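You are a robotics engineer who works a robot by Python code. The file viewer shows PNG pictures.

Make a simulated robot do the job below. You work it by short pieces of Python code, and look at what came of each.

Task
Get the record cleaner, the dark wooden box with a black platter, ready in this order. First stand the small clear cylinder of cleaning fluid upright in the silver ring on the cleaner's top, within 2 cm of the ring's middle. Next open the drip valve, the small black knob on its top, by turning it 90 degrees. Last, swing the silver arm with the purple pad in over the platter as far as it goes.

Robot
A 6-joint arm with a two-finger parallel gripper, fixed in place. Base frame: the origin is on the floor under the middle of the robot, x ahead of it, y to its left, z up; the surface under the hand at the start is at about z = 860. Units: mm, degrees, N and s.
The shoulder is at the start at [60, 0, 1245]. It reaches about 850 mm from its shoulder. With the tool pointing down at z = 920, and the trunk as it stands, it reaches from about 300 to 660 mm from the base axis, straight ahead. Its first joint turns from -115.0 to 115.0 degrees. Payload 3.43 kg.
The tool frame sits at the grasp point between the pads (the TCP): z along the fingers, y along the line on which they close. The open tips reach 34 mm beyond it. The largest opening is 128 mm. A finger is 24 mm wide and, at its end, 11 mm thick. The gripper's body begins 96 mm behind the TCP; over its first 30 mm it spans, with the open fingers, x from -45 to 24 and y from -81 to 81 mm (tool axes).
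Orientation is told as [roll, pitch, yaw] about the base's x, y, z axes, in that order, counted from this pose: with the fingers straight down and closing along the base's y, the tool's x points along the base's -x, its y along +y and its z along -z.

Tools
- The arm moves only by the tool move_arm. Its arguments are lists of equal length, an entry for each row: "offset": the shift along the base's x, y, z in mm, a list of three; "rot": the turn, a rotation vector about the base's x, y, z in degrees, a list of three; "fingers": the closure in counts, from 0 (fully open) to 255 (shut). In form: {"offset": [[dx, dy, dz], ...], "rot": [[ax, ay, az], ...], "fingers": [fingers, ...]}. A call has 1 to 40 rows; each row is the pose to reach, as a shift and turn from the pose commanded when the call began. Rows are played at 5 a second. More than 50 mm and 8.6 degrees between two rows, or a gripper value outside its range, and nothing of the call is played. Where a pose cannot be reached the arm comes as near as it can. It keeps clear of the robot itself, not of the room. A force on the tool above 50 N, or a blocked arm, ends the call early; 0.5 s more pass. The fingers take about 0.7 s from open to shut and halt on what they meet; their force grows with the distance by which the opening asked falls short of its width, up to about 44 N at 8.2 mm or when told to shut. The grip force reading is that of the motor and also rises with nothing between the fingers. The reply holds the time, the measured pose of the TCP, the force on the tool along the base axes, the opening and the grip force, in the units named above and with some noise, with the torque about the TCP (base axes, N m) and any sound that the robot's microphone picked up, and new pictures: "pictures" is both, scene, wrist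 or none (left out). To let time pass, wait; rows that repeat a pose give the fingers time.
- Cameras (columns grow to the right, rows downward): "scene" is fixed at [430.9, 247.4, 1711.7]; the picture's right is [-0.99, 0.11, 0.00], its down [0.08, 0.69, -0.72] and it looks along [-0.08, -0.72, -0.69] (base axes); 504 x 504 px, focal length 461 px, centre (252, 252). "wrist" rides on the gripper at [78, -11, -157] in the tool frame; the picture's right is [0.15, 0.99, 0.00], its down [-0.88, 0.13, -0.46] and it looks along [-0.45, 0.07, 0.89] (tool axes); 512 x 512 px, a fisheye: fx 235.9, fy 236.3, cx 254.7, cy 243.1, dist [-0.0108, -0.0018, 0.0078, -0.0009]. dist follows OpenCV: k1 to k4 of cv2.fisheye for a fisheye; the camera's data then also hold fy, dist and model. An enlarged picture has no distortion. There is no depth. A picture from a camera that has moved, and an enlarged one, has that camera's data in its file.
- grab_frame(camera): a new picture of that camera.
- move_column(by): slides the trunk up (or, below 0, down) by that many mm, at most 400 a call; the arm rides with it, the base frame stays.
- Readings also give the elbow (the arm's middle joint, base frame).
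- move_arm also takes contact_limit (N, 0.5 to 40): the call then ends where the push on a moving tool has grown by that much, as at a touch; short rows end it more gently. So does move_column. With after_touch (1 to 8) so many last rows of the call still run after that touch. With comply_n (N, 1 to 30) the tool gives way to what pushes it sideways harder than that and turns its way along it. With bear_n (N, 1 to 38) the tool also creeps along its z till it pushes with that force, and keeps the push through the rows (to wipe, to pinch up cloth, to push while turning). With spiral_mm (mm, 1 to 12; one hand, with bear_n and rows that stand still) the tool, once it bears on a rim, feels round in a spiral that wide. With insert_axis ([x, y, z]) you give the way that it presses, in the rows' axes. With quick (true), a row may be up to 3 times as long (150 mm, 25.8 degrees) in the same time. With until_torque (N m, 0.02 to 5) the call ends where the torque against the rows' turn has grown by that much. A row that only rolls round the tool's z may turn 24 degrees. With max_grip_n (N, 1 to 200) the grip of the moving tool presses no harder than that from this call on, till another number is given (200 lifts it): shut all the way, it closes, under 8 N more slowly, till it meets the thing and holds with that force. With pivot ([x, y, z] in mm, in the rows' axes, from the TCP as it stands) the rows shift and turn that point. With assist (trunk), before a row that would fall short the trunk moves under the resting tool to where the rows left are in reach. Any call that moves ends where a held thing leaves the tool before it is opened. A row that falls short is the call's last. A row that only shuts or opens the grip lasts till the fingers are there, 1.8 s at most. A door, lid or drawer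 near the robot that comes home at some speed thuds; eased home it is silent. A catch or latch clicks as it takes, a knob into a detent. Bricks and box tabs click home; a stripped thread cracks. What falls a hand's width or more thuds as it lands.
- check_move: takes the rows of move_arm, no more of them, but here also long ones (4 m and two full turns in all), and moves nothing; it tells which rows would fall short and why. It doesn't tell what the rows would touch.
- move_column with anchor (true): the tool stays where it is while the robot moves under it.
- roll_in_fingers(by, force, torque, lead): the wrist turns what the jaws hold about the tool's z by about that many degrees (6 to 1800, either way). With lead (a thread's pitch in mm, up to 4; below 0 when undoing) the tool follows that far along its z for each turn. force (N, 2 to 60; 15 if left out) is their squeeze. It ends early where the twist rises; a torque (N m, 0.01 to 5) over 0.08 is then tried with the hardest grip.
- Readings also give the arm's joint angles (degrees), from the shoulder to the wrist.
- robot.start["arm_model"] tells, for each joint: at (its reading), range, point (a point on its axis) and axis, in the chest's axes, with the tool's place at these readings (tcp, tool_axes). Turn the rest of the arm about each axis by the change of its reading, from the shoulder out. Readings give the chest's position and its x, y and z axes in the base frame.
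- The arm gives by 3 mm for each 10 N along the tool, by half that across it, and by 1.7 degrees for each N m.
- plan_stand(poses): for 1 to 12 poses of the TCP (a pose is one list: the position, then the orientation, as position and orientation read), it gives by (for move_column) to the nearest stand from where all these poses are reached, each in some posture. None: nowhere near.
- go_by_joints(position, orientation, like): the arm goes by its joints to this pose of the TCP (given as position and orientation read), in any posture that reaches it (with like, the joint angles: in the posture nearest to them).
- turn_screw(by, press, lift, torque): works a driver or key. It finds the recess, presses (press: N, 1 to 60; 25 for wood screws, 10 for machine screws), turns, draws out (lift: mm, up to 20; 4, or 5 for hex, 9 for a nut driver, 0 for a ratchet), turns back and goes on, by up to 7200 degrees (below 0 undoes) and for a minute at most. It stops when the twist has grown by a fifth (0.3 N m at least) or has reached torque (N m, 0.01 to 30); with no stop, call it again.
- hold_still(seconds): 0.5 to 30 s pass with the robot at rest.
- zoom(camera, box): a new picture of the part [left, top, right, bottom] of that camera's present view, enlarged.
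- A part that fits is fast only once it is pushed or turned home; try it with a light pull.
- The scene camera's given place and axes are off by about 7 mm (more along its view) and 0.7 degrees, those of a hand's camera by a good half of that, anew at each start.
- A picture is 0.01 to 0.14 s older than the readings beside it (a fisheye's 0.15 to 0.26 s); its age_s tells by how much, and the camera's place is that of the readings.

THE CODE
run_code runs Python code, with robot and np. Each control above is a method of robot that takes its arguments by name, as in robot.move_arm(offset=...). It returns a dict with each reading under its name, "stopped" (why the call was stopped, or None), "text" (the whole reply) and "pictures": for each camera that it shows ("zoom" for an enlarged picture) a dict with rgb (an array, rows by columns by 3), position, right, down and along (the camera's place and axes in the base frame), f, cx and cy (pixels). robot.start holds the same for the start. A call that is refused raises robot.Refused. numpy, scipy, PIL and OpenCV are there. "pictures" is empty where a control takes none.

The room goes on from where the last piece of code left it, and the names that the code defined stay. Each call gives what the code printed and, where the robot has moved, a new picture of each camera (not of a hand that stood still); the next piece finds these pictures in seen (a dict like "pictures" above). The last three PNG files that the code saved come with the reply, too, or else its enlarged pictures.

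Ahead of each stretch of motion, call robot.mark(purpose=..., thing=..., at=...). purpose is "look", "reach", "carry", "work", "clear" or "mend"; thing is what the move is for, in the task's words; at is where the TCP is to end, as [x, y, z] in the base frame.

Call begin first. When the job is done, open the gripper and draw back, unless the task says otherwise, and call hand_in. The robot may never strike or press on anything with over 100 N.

Request:
begin()

```text
The code runs in /workdir/runs/start0.
time: 0.0
position: [239.6, -373.3, 1218.6]
orientation: [0.0, 0.0, 0.0]
force: [0.3, 0.7, 0.5]
ft_torque: [0.02, 0.03, 0.01]
grip_width: 128.0
grasp_force: 0.1
joint angles: [64.3, 15.5, 0.0, 91.0, 0.0, 73.5, -64.3]
elbow: [108.3, -101.9, 1522.5]
trunk travel left (down, up): [-925.0, 65.0]
chest position: [-1.6, -0.8, 1245.7]
chest axes: [[1.0, 0.0, 0.0], [0.0, 1.0, 0.0], [0.0, 0.0, 1.0]]
at 0 s; pictures: scene, wrist
```

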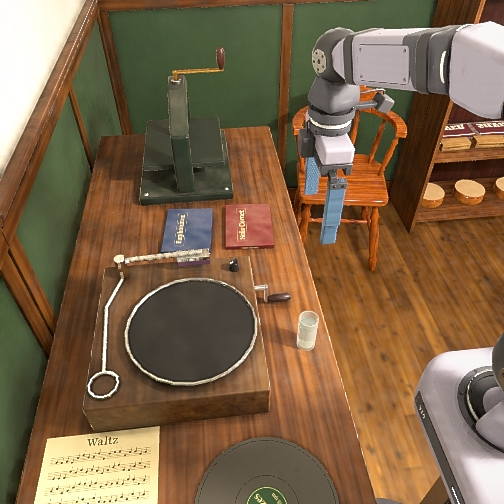

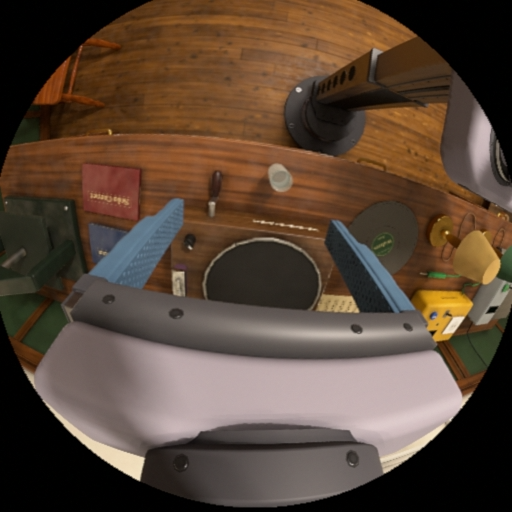

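```python
print(robot.start.keys())
for k,v in robot.start.items():
    if k!='pictures': print(k, v)
for c,p in robot.start['pictures'].items():
    print(c,{k:v for k,v in p.items() if k!='rgb'})
z1=robot.zoom(camera='scene',box=[70,230,330,440])
z2=robot.zoom(camera='scene',box=[100,230,250,300])
z3=robot.zoom(camera='scene',box=[250,270,340,360])
print(z1['text'])
for z in (z1,z2,z3):
    print({k:v for k,v in z['pictures']['zoom'].items() if k!='rgb'}, z['pictures']['zoom']['rgb'].shape)
```

```text
dict_keys(['stopped', 'text', 'time', 'position', 'orientation', 'force', 'ft_torque', 'grip_width', 'grasp_force', 'joint angles', 'elbow', 'trunk travel left (down, up)', 'chest position', 'chest axes', 'pictures', 'arm_model'])
stopped None
text time: 0.0
position: [239.6, -373.3, 1218.6]
orientation: [0.0, 0.0, 0.0]
force: [0.3, 0.7, 0.5]
ft_torque: [0.02, 0.03, 0.01]
grip_width: 128.0
grasp_force: 0.1
joint angles: [64.3, 15.5, 0.0, 91.0, 0.0, 73.5, -64.3]
elbow: [108.3, -101.9, 1522.5]
trunk travel left (down, up): [-925.0, 65.0]
chest position: [-1.6, -0.8, 1245.7]
chest axes: [[1.0, 0.0, 0.0], [0.0, 1.0, 0.0], [0.0, 0.0, 1.0]]
time 0.0
position [239.6, -373.3, 1218.6]
orientation [0.0, 0.0, 0.0]
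force [0.3, 0.7, 0.5]
ft_torque [0.02, 0.03, 0.01]
grip_width 128.0
grasp_force 0.1
joint angles [64.3, 15.5, 0.0, 91.0, 0.0, 73.5, -64.3]
elbow [108.3, -101.9, 1522.5]
trunk travel left (down, up) [-925.0, 65.0]
chest position [-1.6, -0.8, 1245.7]
chest axes [[1.0, 0.0, 0.0], [0.0, 1.0, 0.0], [0.0, 0.0, 1.0]]
arm_model {'at': [64.28, 15.45, 0.0, 91.05, 0.0, 73.5, -64.28], 'range': [[-112.0, 112.0], [-18.0, 155.0], [0.0, 0.0], [2.0, 147.0], [-164.0, 164.0], [-115.0, 115.0], [-172.0, 172.0]], 'point': [[60.0, 0.0, -100.0], [60.0, 0.0, 0.0], [70.3, -21.4, 85.9], [109.0, -101.7, 276.9], [153.6, -194.4, 283.0], [239.4, -372.4, 224.4], [239.4, -372.4, 154.4]], 'axis': [[0.0, 0.0, -1.0], [0.9009, 0.434, 0.0], [0.0, 0.0, 0.0], [0.9009, 0.434, 0.0], [0.4161, -0.8638, -0.284], [0.9009, 0.434, 0.0], [0.0, -0.0001, -1.0]], 'slides': [False, False, False, False, False, False, False], 'tcp': [239.4, -372.4, -26.6], 'tool_axes': [[-1.0, 0.0, 0.0], [0.0, 1.0, -0.0001], [0.0, -0.0001, -1.0]]}
scene {'position': array([ 430.9,  247.4, 1711.7]), 'right': array([-0.9934,  0.1148,  0.    ]), 'down': array([ 0.0795,  0.6886, -0.7208]), 'along': array([-0.0827, -0.716 , -0.6931]), 'f': 460.9, 'cx': 252.0, 'cy': 252.0, 'age_s': 0.1}
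wrist {'position': array([ 161.8, -383. , 1374.5]), 'right': array([-1.474e-01,  9.891e-01,  1.000e-04]), 'down': array([0.8806, 0.1312, 0.4552]), 'along': array([ 0.4502,  0.0671, -0.8903]), 'f': 235.9, 'cx': 254.7, 'cy': 243.1, 'fy': 236.3, 'dist': array([-0.0108, -0.0018,  0.0078, -0.0009]), 'model': 'fisheye', 'age_s': 0.222}
1.94 times; it has an f, cx and cy of its own
{'position': array([ 430.9,  247.4, 1711.7]), 'right': array([-0.9934,  0.1148,  0.    ]), 'down': array([ 0.0795,  0.6886, -0.7208]), 'along': array([-0.0827, -0.716 , -0.6931]), 'f': 893.4, 'cx': 352.8, 'cy': 91.1, 'age_s': 0.1} (504, 504, 3)
{'position': array([ 430.9,  247.4, 1711.7]), 'right': array([-0.9934,  0.1148,  0.    ]), 'down': array([ 0.0795,  0.6886, -0.7208]), 'along': array([-0.0827, -0.716 , -0.6931]), 'f': 1548.5, 'cx': 510.7, 'cy': 208.3, 'age_s': 0.1} (504, 504, 3)
{'position': array([ 430.9,  247.4, 1711.7]), 'right': array([-0.9934,  0.1148,  0.    ]), 'down': array([ 0.0795,  0.6886, -0.7208]), 'along': array([-0.0827, -0.716 , -0.6931]), 'f': 2580.8, 'cx': 11.2, 'cy': -100.8, 'age_s': 0.1} (504, 504, 3)
at 0 s; pictures: 002_zoom.png, 003_zoom.png, 004_zoom.png
```

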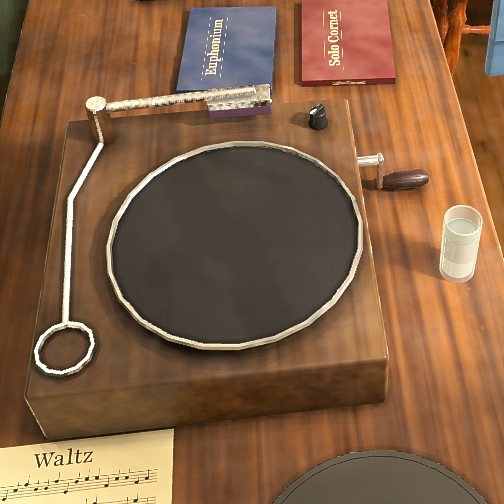

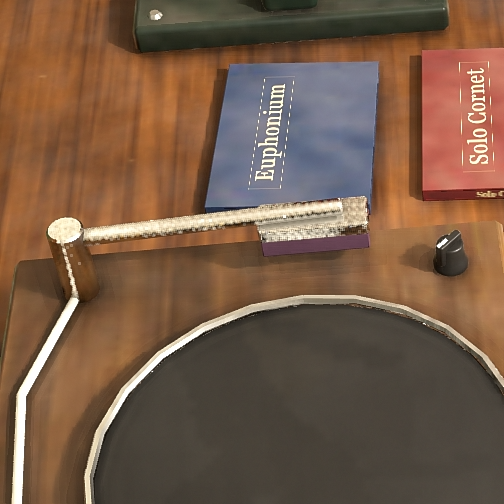

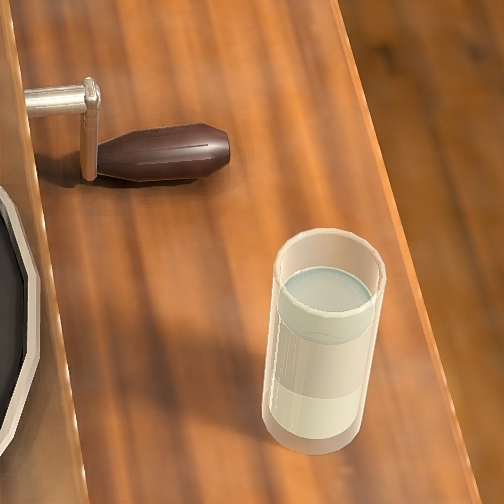

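```python
S={}
S['cyl']=z3['pictures']['zoom'];S['arm']=z2['pictures']['zoom'];S['all']=z1['pictures']['zoom']
S['knob']=robot.zoom(camera='scene',box=[192,222,276,306])['pictures']['zoom']
S['ring']=robot.zoom(camera='scene',box=[70,350,154,434])['pictures']['zoom']
W={}
W['all']=robot.zoom(camera='wrist',box=[160,150,340,330])['pictures']['zoom']
print({k:v for k,v in W['all'].items() if k!='rgb'})
```

```text
{'position': array([ 161.8, -383. , 1374.5]), 'right': array([-1.474e-01,  9.891e-01,  1.000e-04]), 'down': array([0.8806, 0.1312, 0.4552]), 'along': array([ 0.4502,  0.0671, -0.8903]), 'f': 599.6, 'cx': 270.7, 'cy': 265.6, 'age_s': 0.222}
at 0 s; pictures: 005_zoom.png, 006_zoom.png, 007_zoom.png
```

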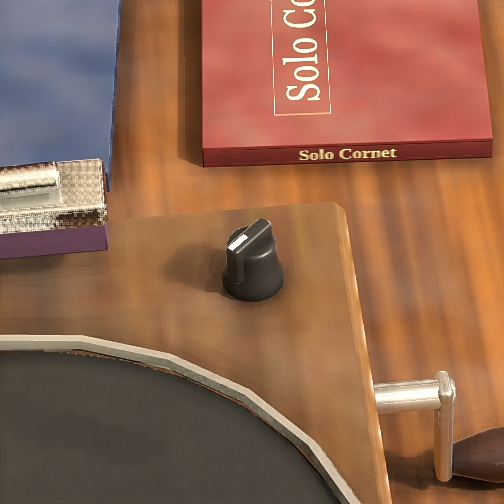

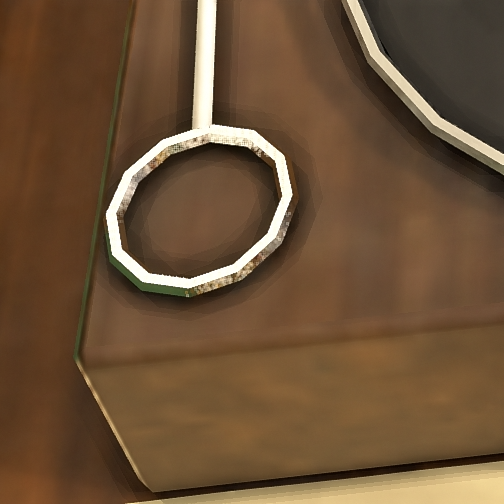

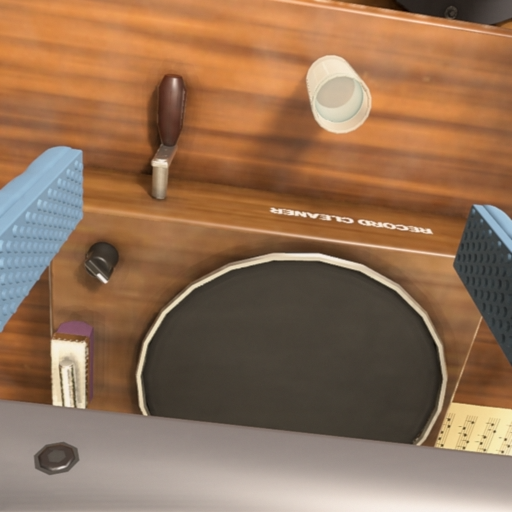

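```python
import cv2
from PIL import Image
def ray(p,u,v):
    if p.get('model')=='fisheye':
        K=np.array([[p['f'],0,p['cx']],[0,p['fy'],p['cy']],[0,0,1.]])
        x,y=cv2.fisheye.undistortPoints(np.array([[[u,v]]],float),K,np.array(p['dist'],float))[0,0]
    else:
        x=(u-p['cx'])/p['f'];y=(v-p['cy'])/p['f']
    d=x*np.array(p['right'])+y*np.array(p['down'])+np.array(p['along'])
    return np.array(p['position'],float),d/np.linalg.norm(d)
def onz(p,u,v,z):
    o,d=ray(p,u,v);return o+d*(z-o[2])/d[2]
def tri(*obs):
    A=np.zeros((3,3));b=np.zeros(3);R=[ray(*o) for o in obs]
    for o,d in R:
        M=np.eye(3)-np.outer(d,d);A+=M;b+=M@o
    X=np.linalg.solve(A,b)
    return X.round(1),[round(float(np.linalg.norm(np.cross(X-o,d))),1) for o,d in R]
def proj(p,X):
    d=np.array(X,float)-p['position'];x,y,z=d@p['right'],d@p['down'],d@p['along']
    if p.get('model')=='fisheye':
        r=np.hypot(x,y);th=np.arctan2(r,z);k=p['dist'];td=th*(1+k[0]*th**2+k[1]*th**4+k[2]*th**6+k[3]*th**8)
        return np.array([p['cx']+p['f']*td*x/r,p['cy']+p['fy']*td*y/r])
    return np.array([p['cx']+p['f']*x/z,p['cy']+p['f']*y/z])
np.set_printoptions(suppress=True,precision=1)
W['cyl']=robot.zoom(camera='wrist',box=[250,150,310,210])['pictures']['zoom']
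W['knob']=robot.zoom(camera='wrist',box=[160,222,230,302])['pictures']['zoom']
print('cyl top',tri((S['cyl'],329,272),(W['all'],341,103)))
print('knob mark',tri((S['knob'],238,243),(W['all'],101,277)))
print('crank',tri((S['knob'],446,380),(W['all'],160,162)))
print('cyl bottom',onz(S['cyl'],312,415,860),onz(W['all'],330,80,860))
print('box corner',tri((S['all'],386,362),(W['all'],456,258)))
```

```text
cyl top (array([ 244.7, -323.1,  954.8]), [2.8, 2.8])
knob mark (array([ 391.5, -478.5,  979.5]), [1.9, 1.9])
crank (array([ 315. , -448.6,  926.2]), [3.0, 3.0])
cyl bottom [ 245.1 -327.4  860. ] [ 243.1 -321.   860. ]
box corner (array([ 354.1, -192.5,  921.6]), [7.1, 7.1])
at 0 s; pictures: 008_zoom.png, 009_zoom.png
```

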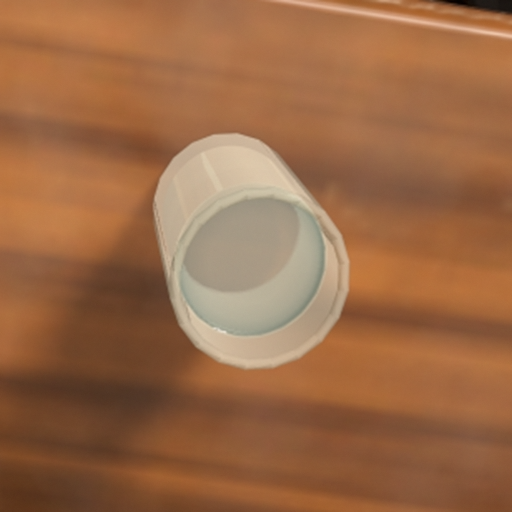

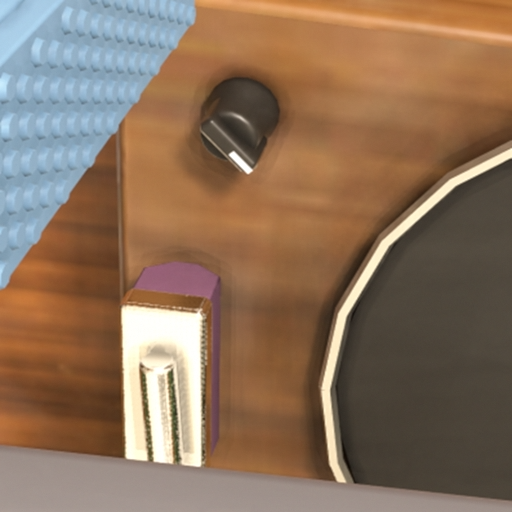

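```python
print('cyl top',tri((S['cyl'],329,272),(W['cyl'],260,277)))
print('cyl bot',tri((S['cyl'],312,415),(W['cyl'],226,207)))
for z in (945,950,955):
    a=onz(S['cyl'],273,272,z);b=onz(S['cyl'],386,272,z);c=onz(W['cyl'],170,277,z);d=onz(W['cyl'],350,277,z)
    print(z,np.linalg.norm(a-b),np.linalg.norm(c-d),(a+b)/2,(c+d)/2)
print('knob mark',tri((S['knob'],238,243),(W['knob'],240,162)))
print('knob ridge ends',tri((S['knob'],231,249),(W['knob'],250,171)),tri((S['knob'],266,221),(W['knob'],205,123)))
print('knob base',tri((S['knob'],253,274),(W['knob'],244,112)))
print('pad plate corners',tri((S['knob'],102,159),(W['knob'],123,305)),tri((S['knob'],106,207),(W['knob'],202,310)))
print('tube end',tri((S['knob'],58,176),(W['knob'],157,360)))
# box
for z in (940,945,950,955):
    print(z,'corners',[onz(S['all'],*q,z) for q in [(386,361),(346,99),(67,122),(25,396)]])
print('bottom',[onz(S['all'],*q,860) for q in [(386,403),(48,439)]])
for z in (945,950,955,960):
    print(z,'ring',onz(S['ring'],201,207,z),np.linalg.norm(onz(S['ring'],108,215,z)-onz(S['ring'],293,198,z)),np.linalg.norm(onz(S['ring'],119,215,z)-onz(S['ring'],281,198,z)))
```

```text
cyl top (array([ 244.7, -322.8,  955.2]), [2.9, 2.9])
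cyl bot (array([ 244.2, -322.4,  865.6]), [2.5, 2.5])
945 42.109103467636494 42.31615918584844 [ 244.6 -331.9  945. ] [ 243.9 -320.1  945. ]
950 41.83449081948437 41.823538007899145 [ 245.8 -328.1  950. ] [ 243.  -320.8  950. ]
955 41.55987817133233 41.33091682994975 [ 247.  -324.4  955. ] [ 242.  -321.5  955. ]
knob mark (array([ 391.6, -477.7,  980.5]), [1.8, 1.8])
knob ridge ends (array([ 394.4, -474.4,  980.8]), [1.9, 1.9]) (array([ 380. , -489.3,  979.1]), [1.9, 1.9])
knob base (array([ 385.8, -482.3,  958.1]), [2.2, 2.2])
pad plate corners (array([ 439.6, -509.8,  998.3]), [1.8, 1.8]) (array([ 439.2, -485.1,  996.8]), [2.1, 2.1])
tube end (array([ 456.2, -497.6, 1003. ]), [1.7, 1.7])
940 corners [array([ 349.9, -179.4,  940. ]), array([ 348.8, -536.8,  940. ]), array([ 686.5, -536. ,  940. ]), array([ 684.8, -182.5,  940. ])]
945 corners [array([ 350.4, -176.6,  945. ]), array([ 349.3, -531.7,  945. ]), array([ 684.9, -530.9,  945. ]), array([ 683.1, -179.7,  945. ])]
950 corners [array([ 351. , -173.8,  950. ]), array([ 349.8, -526.6,  950. ]), array([ 683.2, -525.8,  950. ]), array([ 681.5, -176.9,  950. ])]
955 corners [array([ 351.5, -171.1,  955. ]), array([ 350.4, -521.5,  955. ]), array([ 681.5, -520.8,  955. ]), array([ 679.8, -174.1,  955. ])]
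bottom [array([ 348.1, -177.5,  860. ]), array([ 682.1, -178.6,  860. ])]
945 ring [ 652.5 -225.2  945. ] 55.9346883661815 48.89343133256725
950 ring [ 651.1 -222.1  950. ] 55.569912780123154 48.57457499154358
955 ring [ 649.6 -219.1  955. ] 55.20513719406493 48.2557186505199
960 ring [ 648.2 -216.   960. ] 54.84036160800659 47.93686230949623
at 0 s; pictures: none, as the robot has not moved
```

```python
P0=np.array(robot.start['position'])
for tgt in ([244,-323,925],[650,-221,1060],[650,-221,1012],[386,-482,1000],[470,-497,1010],[520,-370,1010]):
    r=robot.check_move(offset=[list(np.array(tgt)-P0)],rot=[[0,0,0]],fingers=[0])
    print(tgt,r['text'])
r=robot.plan_stand(poses=[[244,-323,925,0,0,0],[650,-221,1060,0,0,0],[650,-221,1012,0,0,0],[386,-482,1000,0,0,46],[386,-482,1000,0,0,-44]])
print(r['text'])
S['post']=robot.zoom(camera='scene',box=[90,235,174,319])['pictures']['zoom']
```

```text
[244, -323, 925] every row is in reach
[650, -221, 1060] would fall short: row 1 (row 1: the arm is stretched; short by 43.0 mm and 0.0 degrees; no clear posture reaches the last pose from here; it does with the tool turned by [0.0, -30.0, 0.0] degrees about the base axes; with assist the robot looks for a place from which the rows are in reach)
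[650, -221, 1012] would fall short: row 1 (row 1: the arm is stretched; short by 37.0 mm and 0.0 degrees; no clear posture reaches the last pose from here; it does with the tool turned by [0.0, -30.0, 0.0] degrees about the base axes; with assist the robot looks for a place from which the rows are in reach)
[386, -482, 1000] every row is in reach
[470, -497, 1010] would fall short: row 1 (row 1: the arm is stretched; short by 59.0 mm and 0.0 degrees; no clear posture reaches the last pose from here; it does with the tool turned by [-30.0, 0.0, 0.0] degrees about the base axes; with assist the robot looks for a place from which the rows are in reach)
[520, -370, 1010] every row is in reach
by: None
at 0 s; pictures: scene, wrist, 017_zoom.png
```

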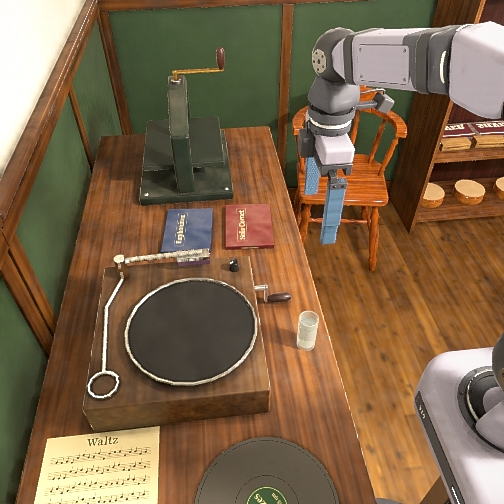

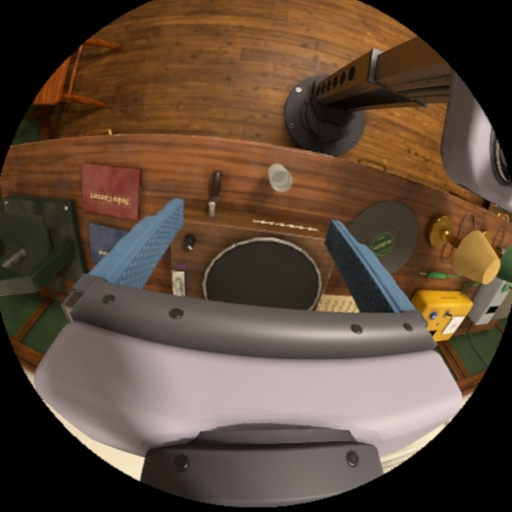

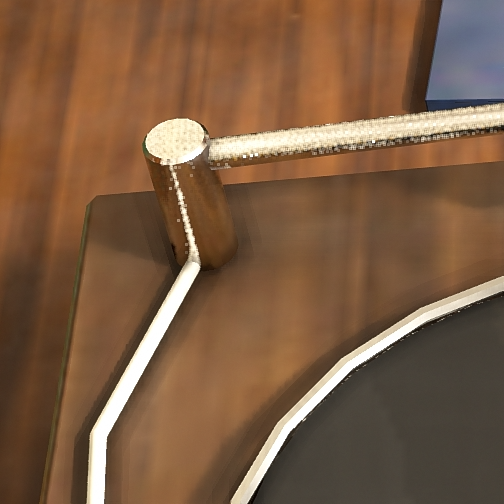

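```python
from scipy.spatial.transform import Rotation as Rot
def Rof(o): return Rot.from_euler('xyz',o,degrees=True)
cur={'p':P0.copy(),'R':Rof([0,0,0])}
def chk(*poses):
    off=[list(map(float,np.array(p)-cur['p'])) for p,o in poses]
    rot=[list(map(float,(Rof(o)*cur['R'].inv()).as_rotvec(degrees=True))) for p,o in poses]
    return robot.check_move(offset=off,rot=rot,fingers=[0]*len(off))['text']
for pit in (-15,-20,-25,-30):
    for yw in (-20,-40,-60):
        print(pit,yw,chk(([244,-323,1030],[0,pit,yw]),([244,-323,922],[0,pit,yw]),([244,-323,1060],[0,pit,yw]),([655,-221,1060],[0,pit,-20]),([655,-221,1005],[0,pit,-20]))[:200])
for z in (995,1005,1010,1015): print('post top',z,onz(S['post'],176,141,z))
for z in (945,950,955): print('post bot',z,onz(S['post'],205,247,z))
```

```text
-15 -20 every row is in reach
-15 -40 every row is in reach
-15 -60 every row is in reach
-20 -20 every row is in reach
-20 -40 every row is in reach
-20 -60 every row is in reach
-25 -20 every row is in reach
-25 -40 every row is in reach
-25 -60 every row is in reach
-30 -20 every row is in reach
-30 -40 would fall short: row 2 (row 2: joint 6 at its end (1 is at the shoulder); short by 34.0 mm and 0.0 degrees; another posture of the arm reaches the last pose; with assist the robot looks for a place f
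-30 -60 would fall short: row 1, 2, 3, 4, 5 (row 1: the arm can't take that pose from this posture; short by 22.0 mm and 8.0 degrees; another posture of the arm reaches the last pose; with assist the robot lo
post top 995 [ 639.2 -506.1  995. ]
post top 1005 [ 636.3 -495.5 1005. ]
post top 1010 [ 634.8 -490.3 1010. ]
post top 1015 [ 633.4 -485.  1015. ]
post bot 945 [ 637.6 -499.2  945. ]
post bot 950 [ 636.2 -494.3  950. ]
post bot 955 [ 634.9 -489.5  955. ]
at 0 s; pictures: scene, wrist
```

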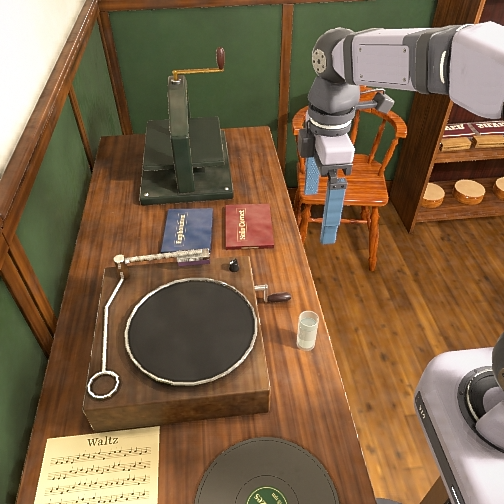

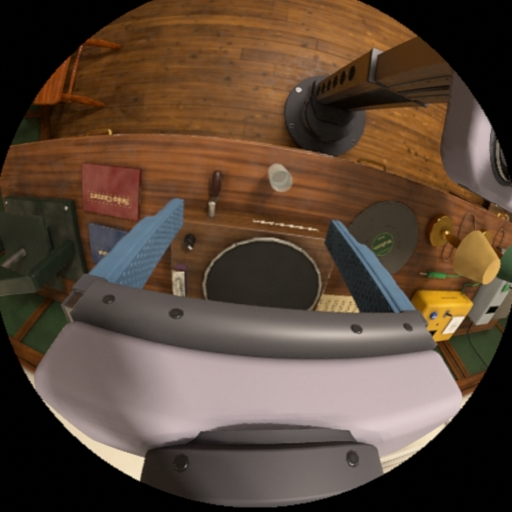

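```python
from scipy.spatial.transform import Slerp
from scipy.interpolate import CubicSpline
cur={'p':P0.copy(),'R':Rof([0,0,0]),'f':0}
def rows_to(p,o=None,f=None,n=None,via=(),step=35,astep=6):
    p=np.array(p,float);R1=cur['R'] if o is None else Rof(o);f=cur['f'] if f is None else f
    pts=np.array([cur['p']]+[np.array(v,float) for v in via]+[p])
    L=np.r_[0,np.cumsum(np.linalg.norm(np.diff(pts,axis=0),axis=1))]
    rv=(R1*cur['R'].inv()).as_rotvec(degrees=True)
    if n is None: n=max(2,int(np.ceil(max(L[-1]/step,np.linalg.norm(rv)/astep)*1.3)))
    t=np.arange(1,n+1)/n;s=0.4*t+0.6*(3*t**2-2*t**3)
    if len(pts)>2:
        from scipy.interpolate import PchipInterpolator
        P=PchipInterpolator(L/L[-1],pts)(s)
    else: P=pts[0]+s[:,None]*(p-pts[0])
    return dict(offset=(P-cur['p']).tolist(),rot=(s[:,None]*rv).tolist(),fingers=[int(round(cur['f']+(f-cur['f'])*x)) for x in s])
def play(rows,**kw):
    r=robot.move_arm(**rows,**kw)
    if r['stopped'] or kw.get('comply_n') or kw.get('bear_n'):
        cur['p']=np.array(r['position'],float);cur['R']=Rof(r['orientation'])
    else:
        cur['p']=cur['p']+np.array(rows['offset'][-1]);cur['R']=Rot.from_rotvec(rows['rot'][-1],degrees=True)*cur['R']
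    cur['f']=rows['fingers'][-1]
    print(r['text']);return r
def go(p,o=None,f=None,n=None,via=(),step=35,astep=6,**kw):
    return play(rows_to(p,o,f,n,via,step,astep),**kw)
O=[0,-20,-20]
zt=Rof(O).apply([0,0,-1])
G=np.array([244,-323,922.])
pre=G-90*zt
robot.mark(purpose='reach',thing='small clear cylinder of cleaning fluid',at=G.tolist())
r=go(pre,O,f=90)
```

```text
time: 2.3
position: [214.2, -311.5, 1005.3]
orientation: [0.0, -19.9, -20.0]
force: [0.4, -0.8, -0.5]
ft_torque: [0.0, 0.03, 0.02]
grip_width: 83.0
grasp_force: 0.1
joint angles: [75.4, 21.7, 0.0, 135.6, 56.6, 19.6, -108.7]
elbow: [96.8, -136.7, 1508.9]
joints allow a turn about the tool's z of: [280.0, -60.0]
trunk travel left (down, up): [-925.0, 65.0]
chest position: [-1.6, -0.9, 1245.7]
chest axes: [[1.0, 0.0, 0.0], [0.0, 1.0, 0.0001], [0.0, -0.0001, 1.0]]
at 2 s; pictures: scene, wrist
```

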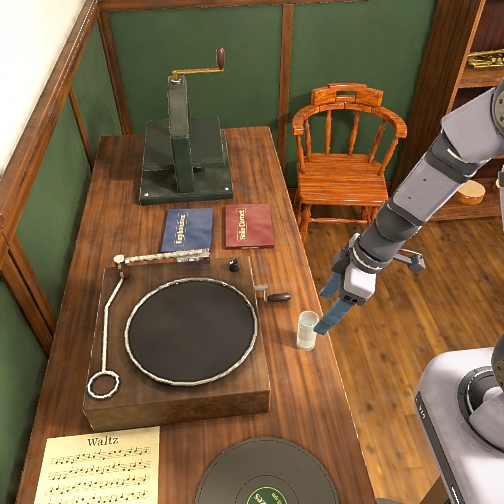

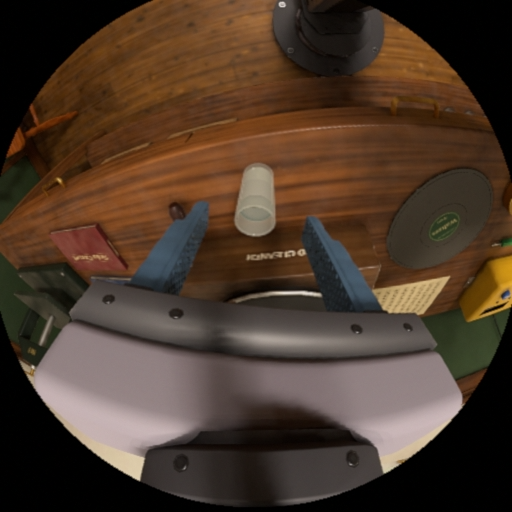

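```python
W['cyl2']=robot.zoom(camera='wrist',box=[206,150,306,250])['pictures']['zoom']
S['hand1']=robot.zoom(camera='scene',box=[280,265,370,355])['pictures']['zoom']
W['v2']=seen['wrist']
p=W['cyl2']
print({k:v for k,v in p.items() if k!='rgb'})
print(proj(p,[244,-323,955]),proj(p,[244,-323,860]))
```

```text
{'position': array([  91.4, -279.9, 1127. ]), 'right': array([ 0.2,  1. , -0. ]), 'down': array([ 0.7, -0.1,  0.7]), 'along': array([ 0.7, -0.2, -0.7]), 'f': 1124.2, 'cx': 249.0, 'cy': 477.3, 'age_s': 0.233}
[240.3 395.6] [259.9 153.2]
at 2 s; pictures: 034_zoom.png, 035_zoom.png
```

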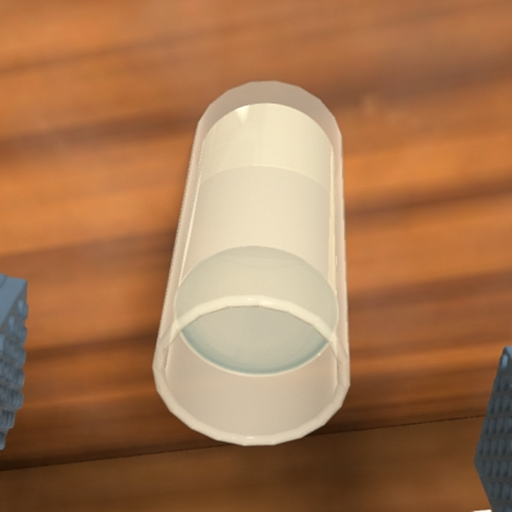

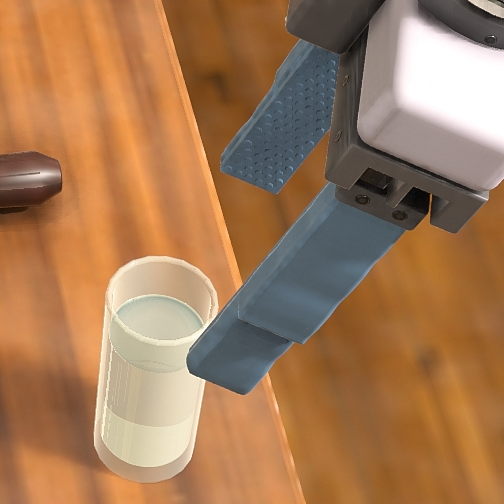

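```python
R0=np.diag([-1.,1,-1])
def toolR(o): return Rof(o).as_matrix()@R0
def tool2base(r,q): return np.array(r['position'])+toolR(r['orientation'])@np.array(q,float)
print('top',tri((W['cyl2'],252,370),(W['cyl'],260,277)),tri((W['cyl2'],252,370),(S['cyl'],329,272)))
for z in (945,950,955):
    a=onz(p,153,366,z);b=onz(p,351,376,z);print(z,(a+b)/2,np.linalg.norm(a-b),onz(p,252,370,z))
print('bottom',onz(p,269,143,860))
for sy in (-1,1):
    for sx in (-1,1):
        X=tool2base(r,[12*sx,41.5*sy,34]);X2=tool2base(r,[12*sx,52.5*sy,34])
        print(sx,sy,'wrist',proj(p,X),'scene in',proj(S['hand1'],X),'out',proj(S['hand1'],X2))
W['f']=robot.zoom(camera='wrist',box=[176,150,336,310])['pictures']['zoom']
for sy in (-1,1):
    for sx in (-1,1):
        print(sx,sy,proj(W['f'],tool2base(r,[12*sx,41.5*sy,34])))
```

```text
top (array([ 243.3, -320.6,  948.3]), [0.1, 0.1]) (array([ 245. , -323.8,  949.9]), [3.9, 3.9])
945 [ 246.3 -321.5  945. ] 42.59238426938766 [ 246.  -321.4  945. ]
950 [ 242.  -320.4  950. ] 41.42226382242654 [ 241.7 -320.3  950. ]
955 [ 237.8 -319.2  955. ] 40.252143375465295 [ 237.5 -319.1  955. ]
bottom [ 241.5 -320.   860. ]
-1 -1 wrist [ 22.2 412. ] scene in [215.5 184. ] out [219.4 162.2]
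1 -1 wrist [ 29.9 288.3] scene in [273.7 209.1] out [277.1 187.1]
-1 1 wrist [458.9 470.6] scene in [184.5 360.8] out [180.1 385.9]
1 1 wrist [489.5 353.4] scene in [246.5 387. ] out [242.6 412.4]
-1 -1 [113.5 261.3]
1 -1 [118.1 186.1]
-1 1 [378.9 296.9]
1 1 [397.5 225.7]
at 2 s; pictures: 036_zoom.png
```

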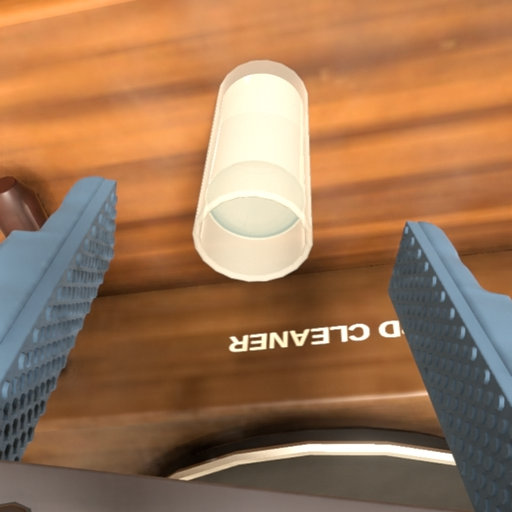

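```python
G=np.array([243.5,-321.7,922.])
robot.mark(purpose='reach',thing='small clear cylinder of cleaning fluid',at=G.tolist())
r=go(G,O,f=120,n=6)
r=play(dict(offset=[[0,0,0]],rot=[[0,0,0]],fingers=[255]),max_grip_n=20)
```

```text
time: 4.2
position: [242.7, -321.0, 922.9]
orientation: [-0.1, -19.7, -20.0]
force: [0.4, 0.1, 0.1]
ft_torque: [-0.02, 0.0, -0.02]
grip_width: 68.0
grasp_force: 0.0
joint angles: [70.4, 40.1, 0.0, 129.1, 98.2, 15.2, -147.1]
elbow: [134.3, -208.1, 1449.4]
joints allow a turn about the tool's z of: [320.0, -20.0]
trunk travel left (down, up): [-925.0, 65.0]
chest position: [-1.6, -0.8, 1245.7]
chest axes: [[1.0, 0.0, 0.0], [0.0, 1.0, 0.0], [0.0, 0.0, 1.0]]
time: 6.1
position: [242.7, -321.4, 923.0]
orientation: [-0.1, -19.9, -20.0]
force: [-0.4, -0.2, 0.3]
mean force: [0.01, -0.13, 0.25]
ft_torque: [0.01, 0.01, -0.01]
grip_width: 40.4
grasp_force: 17.9
joint angles: [70.4, 40.1, 0.0, 129.1, 98.2, 15.2, -147.2]
elbow: [133.7, -206.4, 1450.2]
joints allow a turn about the tool's z of: [320.0, -20.0]
trunk travel left (down, up): [-925.0, 65.0]
chest position: [-1.6, -0.8, 1245.7]
chest axes: [[1.0, 0.0, 0.0], [0.0, 1.0, 0.0], [0.0, 0.0, 1.0]]
at 6 s; pictures: scene, wrist
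```

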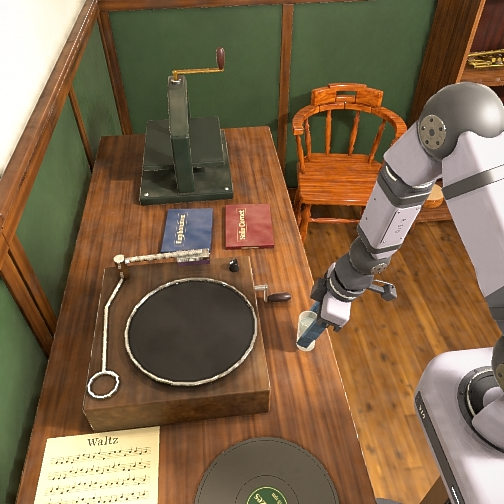

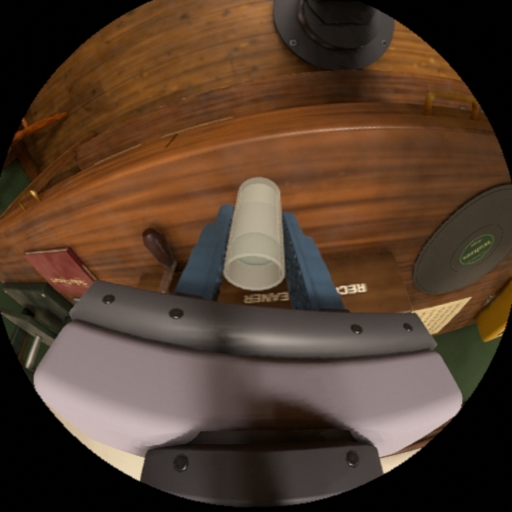

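```python
W['held']=robot.zoom(camera='wrist',box=[186,160,326,300])['pictures']['zoom'];rheld=r
rows=rows_to([649,-221,1040],O,via=[[245,-321.3,985],[300,-308,1055],[450,-270,1068],[615,-229.5,1060]],n=26)
print(robot.check_move(**rows)['text'])
robot.mark(purpose='carry',thing='small clear cylinder of cleaning fluid',at=[650,-221,1010])
r=play(rows)
W['ring']=robot.zoom(camera='wrist',box=[186,130,326,270])['pictures']['zoom']
S['ring2']=robot.zoom(camera='scene',box=[55,325,145,415])['pictures']['zoom']
```

```text
every row is in reach
time: 11.8
position: [648.1, -220.2, 1039.9]
orientation: [-0.1, -19.9, -20.1]
force: [-0.1, 0.5, -0.8]
ft_torque: [0.0, -0.02, -0.01]
grip_width: 40.0
grasp_force: 17.6
joint angles: [20.5, 54.0, 0.0, 64.9, 0.1, 41.1, -0.5]
elbow: [303.3, -90.2, 1390.1]
joints allow a turn about the tool's z of: [170.0, -170.0]
trunk travel left (down, up): [-925.0, 65.0]
chest position: [-1.4, -0.8, 1245.7]
chest axes: [[1.0, 0.0, -0.0002], [0.0, 1.0, 0.0], [0.0002, 0.0, 1.0]]
at 12 s; pictures: scene, wrist, 040_zoom.png, 043_zoom.png, 044_zoom.png
```

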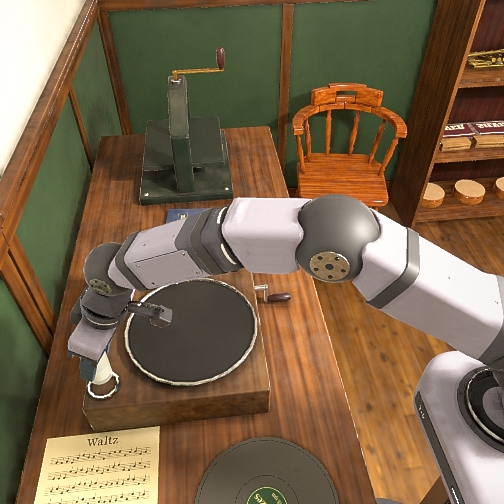

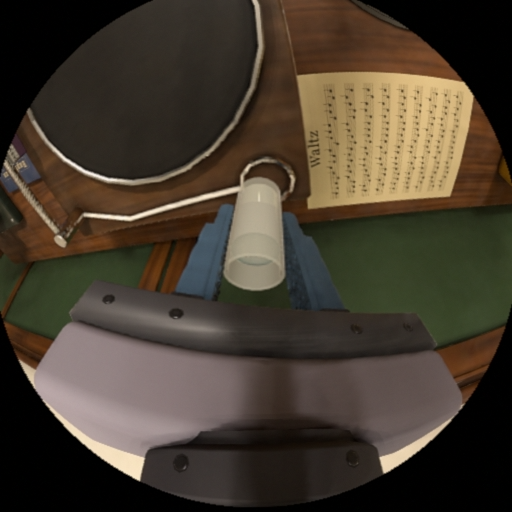

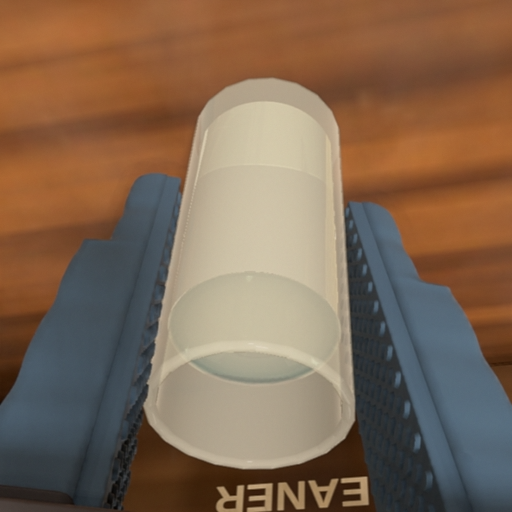

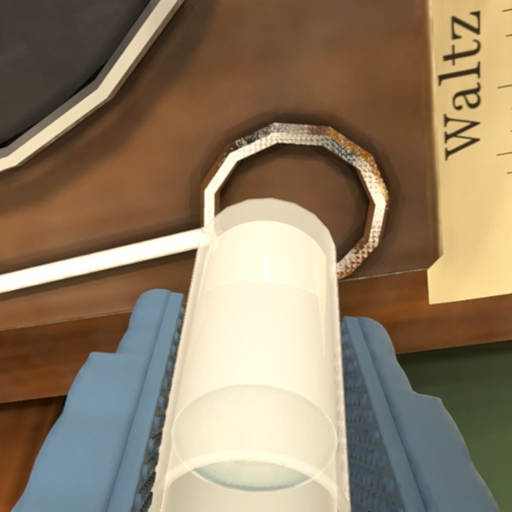

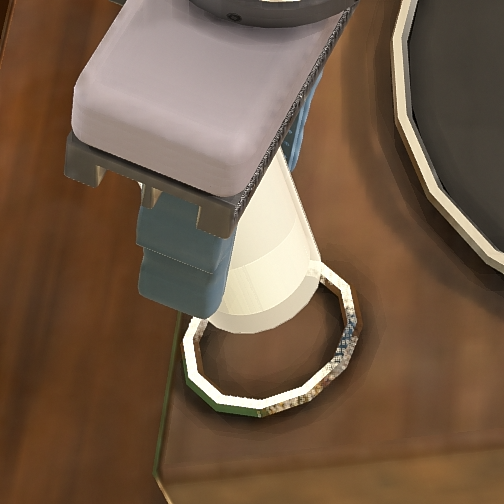

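```python
W['ring3']=robot.zoom(camera='wrist',box=[232,150,304,222])['pictures']['zoom']
S['ring3']=robot.zoom(camera='scene',box=[80,358,128,406])['pictures']['zoom']
rnow=r
def circ(p,pts,z):
    X=np.array([onz(p,u,v,z)[:2] for u,v in pts]);A=np.c_[2*X,np.ones(len(X))];s=np.linalg.lstsq(A,(X**2).sum(1),rcond=None)[0]
    return s[:2],round(float(np.sqrt(s[2]+s[:2]@s[:2])),1)
def circR(p,pts,z,R):
    from scipy.optimize import least_squares
    X=np.array([onz(p,u,v,z)[:2] for u,v in pts]);c0=circ(p,pts,z)[0]
    s=least_squares(lambda c:np.linalg.norm(X-c,axis=1)-R,c0);return s.x,np.abs(s.fun).max().round(1)
```

```text
at 12 s; pictures: 046_zoom.png, 047_zoom.png
```

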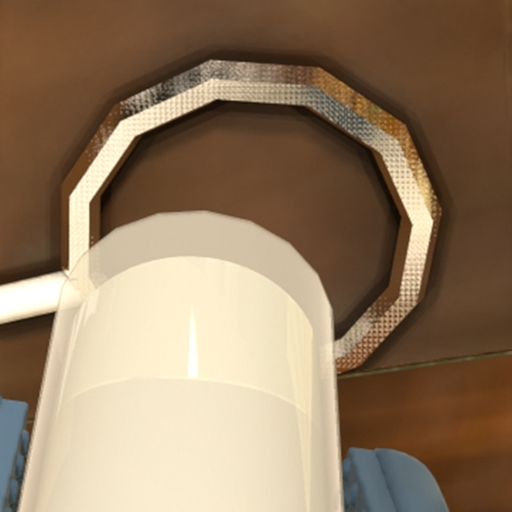

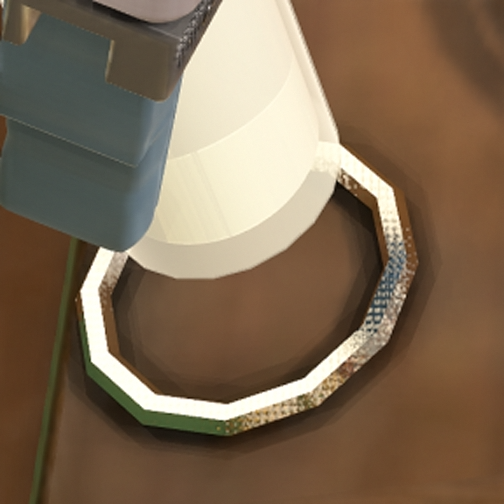

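```python
rw=[(80,200),(127,128),(215,89),(313,94),(391,145),(422,223),(408,296)]
rs=[(92,291),(101,358),(150,401),(228,412),(309,387),(371,335),(398,267),(385,201),(338,155)]
cw=[(82,262),(110,235),(160,214),(205,211),(250,222),(290,243),(318,275),(332,310)]
cs=[(135,265),(180,278),(215,278),(255,268),(290,246),(318,218),(335,182)]
for z in (972,977,982): print('cyl',z,circ(W['ring3'],cw,z),circR(W['ring3'],cw,z,20.6),circ(S['ring3'],cs,z),circR(S['ring3'],cs,z,20.6))
for z in (945,950,955,960): print('ring',z,circ(W['ring3'],rw,z),circ(S['ring3'],rs,z))
```

```text
cyl 972 (array([ 654.2, -219.5]), 19.9) (array([ 655. , -219.8]), np.float64(0.4)) (array([ 651.3, -229. ]), 19.9) (array([ 651.5, -229.8]), np.float64(0.4))
cyl 977 (array([ 650.8, -218.6]), 19.4) (array([ 652.2, -219.2]), np.float64(0.6)) (array([ 649.8, -225.8]), 19.8) (array([ 650.1, -226.7]), np.float64(0.4))
cyl 982 (array([ 647.4, -217.8]), 18.9) (array([ 649.4, -218.6]), np.float64(0.8)) (array([ 648.3, -222.6]), 19.7) (array([ 648.7, -223.6]), np.float64(0.5))
ring 945 (array([ 658.4, -213. ]), 27.5) (array([ 652.7, -225.6]), 26.5)
ring 950 (array([ 655.3, -212.4]), 26.9) (array([ 651.3, -222.5]), 26.3)
ring 955 (array([ 652.3, -211.8]), 26.3) (array([ 649.8, -219.4]), 26.1)
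ring 960 (array([ 649.2, -211.2]), 25.6) (array([ 648.4, -216.4]), 25.9)
at 12 s; pictures: none, as the robot has not moved
```

```python
robot.mark(purpose='carry',thing='small clear cylinder of cleaning fluid',at=[649,-213.8,1012])
off=[[0,3.5,-3],[0,6.3,-7],[0,7.2,-11.5],[0,7.2,-16],[0,7.2,-20],[0,7.2,-23],[0,7.2,-25],[0,7.2,-27],[0,7.2,-29],[0,7.2,-31],[0,7.2,-33],[0,7.2,-35]]
r=play(dict(offset=off,rot=[[0,0,0]]*len(off),fingers=[255]*len(off)),contact_limit=3)
W['ring4']=robot.zoom(camera='wrist',box=[212,150,312,250])['pictures']['zoom']
S['ring4']=robot.zoom(camera='scene',box=[74,350,134,410])['pictures']['zoom']
```

```text
time: 14.4
position: [648.3, -212.0, 1012.1]
orientation: [-0.1, -19.9, -20.1]
force: [-0.4, 0.1, 1.2]
ft_torque: [-0.01, 0.01, -0.03]
grip_width: 40.0
grasp_force: 17.4
joint angles: [19.8, 56.1, 0.0, 66.4, -0.2, 37.4, 0.4]
elbow: [311.4, -88.6, 1383.1]
joints allow a turn about the tool's z of: [170.0, -170.0]
trunk travel left (down, up): [-925.0, 65.0]
chest position: [-1.7, -0.7, 1245.7]
chest axes: [[1.0, 0.0, 0.0001], [0.0, 1.0, 0.0], [-0.0001, 0.0, 1.0]]
stopped in row 11: the force on the tool changed by as much as was asked; the commanded pose now lies on the row's line, as far along as the tool got
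at 14 s; pictures: scene, wrist, 049_zoom.png, 050_zoom.png
```

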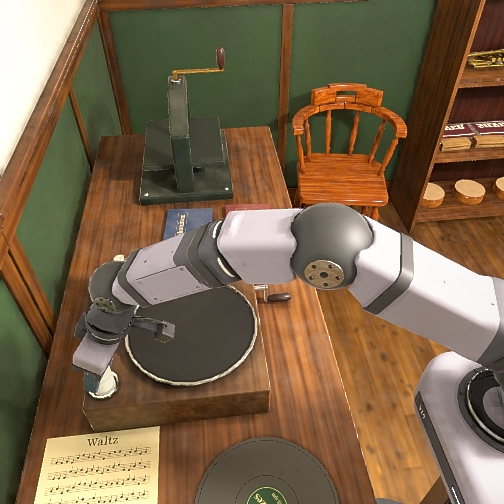

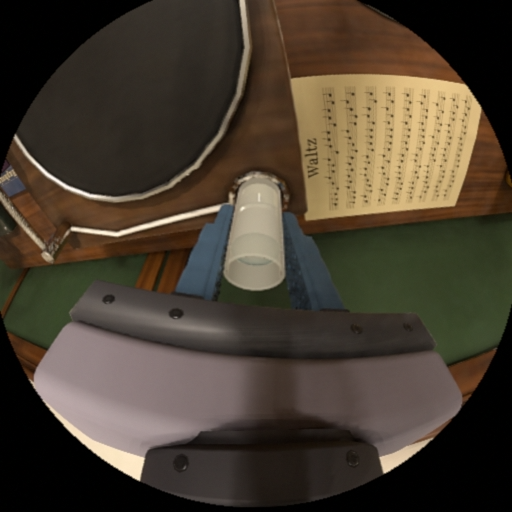

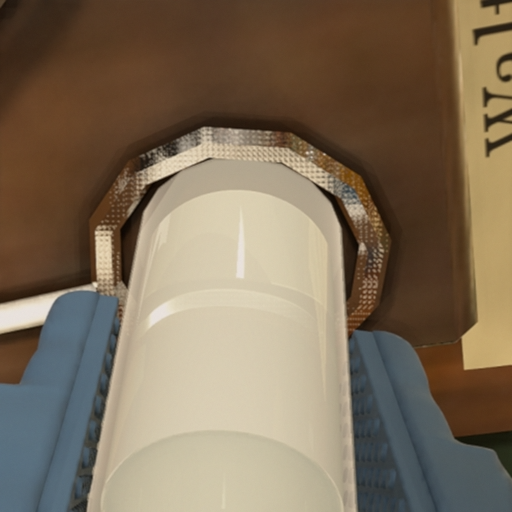

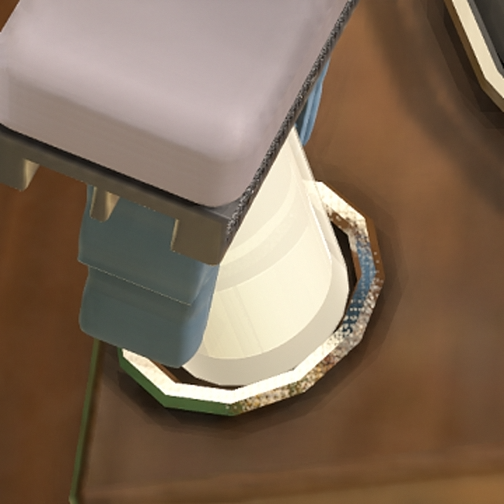

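```python
from scipy.interpolate import PchipInterpolator
def path(wps):
    # wps: (row index, position, orientation, fingers)
    T=[0]+[w[0] for w in wps]
    D=[np.r_[0,0,0,0,0,0,cur['f']]]+[np.r_[np.array(w[1],float)-cur['p'],(Rof(w[2])*cur['R'].inv()).as_rotvec(degrees=True),w[3]] for w in wps]
    Y=PchipInterpolator([-1]+T+[T[-1]+1],np.array([D[0]]+D+[D[-1]]))(np.arange(1,T[-1]+1))
    rows=dict(offset=Y[:,:3].tolist(),rot=Y[:,3:6].tolist(),fingers=[int(round(x)) for x in Y[:,6]])
    Z=np.vstack([np.zeros(7),Y]);print('max step',np.linalg.norm(np.diff(Z[:,:3],axis=0),axis=1).max().round(1),np.linalg.norm(np.diff(Z[:,3:6],axis=0),axis=1).max().round(1))
    return rows
cur['p']=np.array([649,-213.8,1012.1]);cur['R']=Rof(O)
back=cur['p']-85*zt
robot.mark(purpose='clear',thing='small clear cylinder of cleaning fluid',at=back.tolist())
r=play(dict(offset=[[0,0,0]],rot=[[0,0,0]],fingers=[115]))
rows=path([(4,back,O,115),(7,[570,-235,1115],[0,-16,-8],120),(13,[425,-420,1105],[0,-4,32],165),(17,[385,-480,1058],[0,0,46],175)])
print(robot.check_move(**rows)['text'])
robot.mark(purpose='reach',thing='drip valve knob',at=[385,-480,1000])
r=play(rows)
```

```text
time: 14.9
position: [648.2, -212.1, 1012.1]
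orientation: [-0.1, -19.9, -20.1]
force: [-0.3, -0.1, -0.2]
mean force: [-0.01, 0.0, -0.04]
ft_torque: [-0.06, 0.03, 0.0]
grip_width: 70.2
grasp_force: 0.0
joint angles: [19.8, 56.1, 0.0, 66.5, -0.3, 37.4, 0.4]
elbow: [311.4, -88.6, 1383.1]
joints allow a turn about the tool's z of: [170.0, -170.0]
trunk travel left (down, up): [-925.0, 65.0]
chest position: [-1.6, -0.8, 1245.7]
chest axes: [[1.0, 0.0, 0.0], [0.0, 1.0, 0.0], [0.0, 0.0, 1.0]]
max step 46.1 7.9
every row is in reach
time: 19.0
position: [384.2, -479.2, 1059.3]
orientation: [0.2, 0.0, 46.3]
force: [0.3, -0.1, 0.0]
ft_torque: [0.0, -0.02, -0.03]
grip_width: 40.4
grasp_force: 0.1
joint angles: [55.9, 61.5, 0.0, 43.9, 0.0, 74.8, -102.1]
elbow: [217.8, -228.9, 1359.1]
joints allow a turn about the tool's z of: [270.0, -70.0]
trunk travel left (down, up): [-925.0, 65.0]
chest position: [-1.6, -0.9, 1245.7]
chest axes: [[1.0, 0.0, 0.0], [0.0, 1.0, 0.0001], [0.0, -0.0001, 1.0]]
at 19 s; pictures: scene, wrist
```

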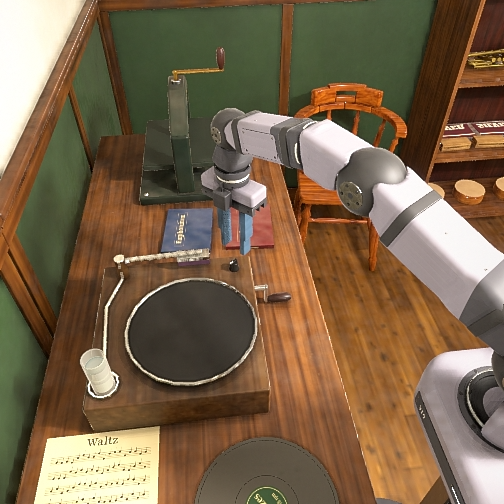

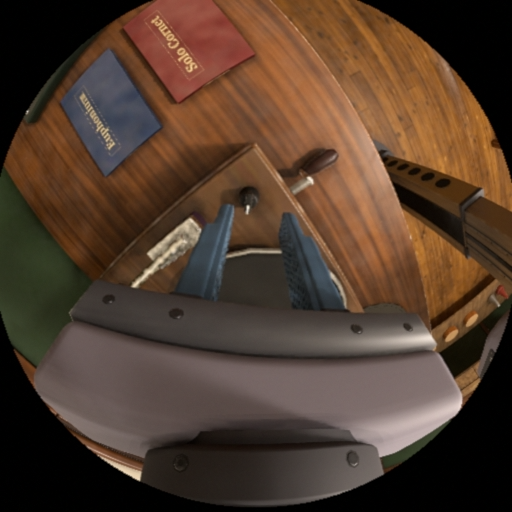

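```python
W['k2']=robot.zoom(camera='wrist',box=[219,170,279,230])['pictures']['zoom']
W['k3']=robot.zoom(camera='wrist',box=[125,150,305,330])['pictures']['zoom']
S['k2']=robot.zoom(camera='scene',box=[204,220,264,280])['pictures']['zoom']
rk=r
```

```text
at 19 s; pictures: 056_zoom.png, 057_zoom.png, 058_zoom.png
```

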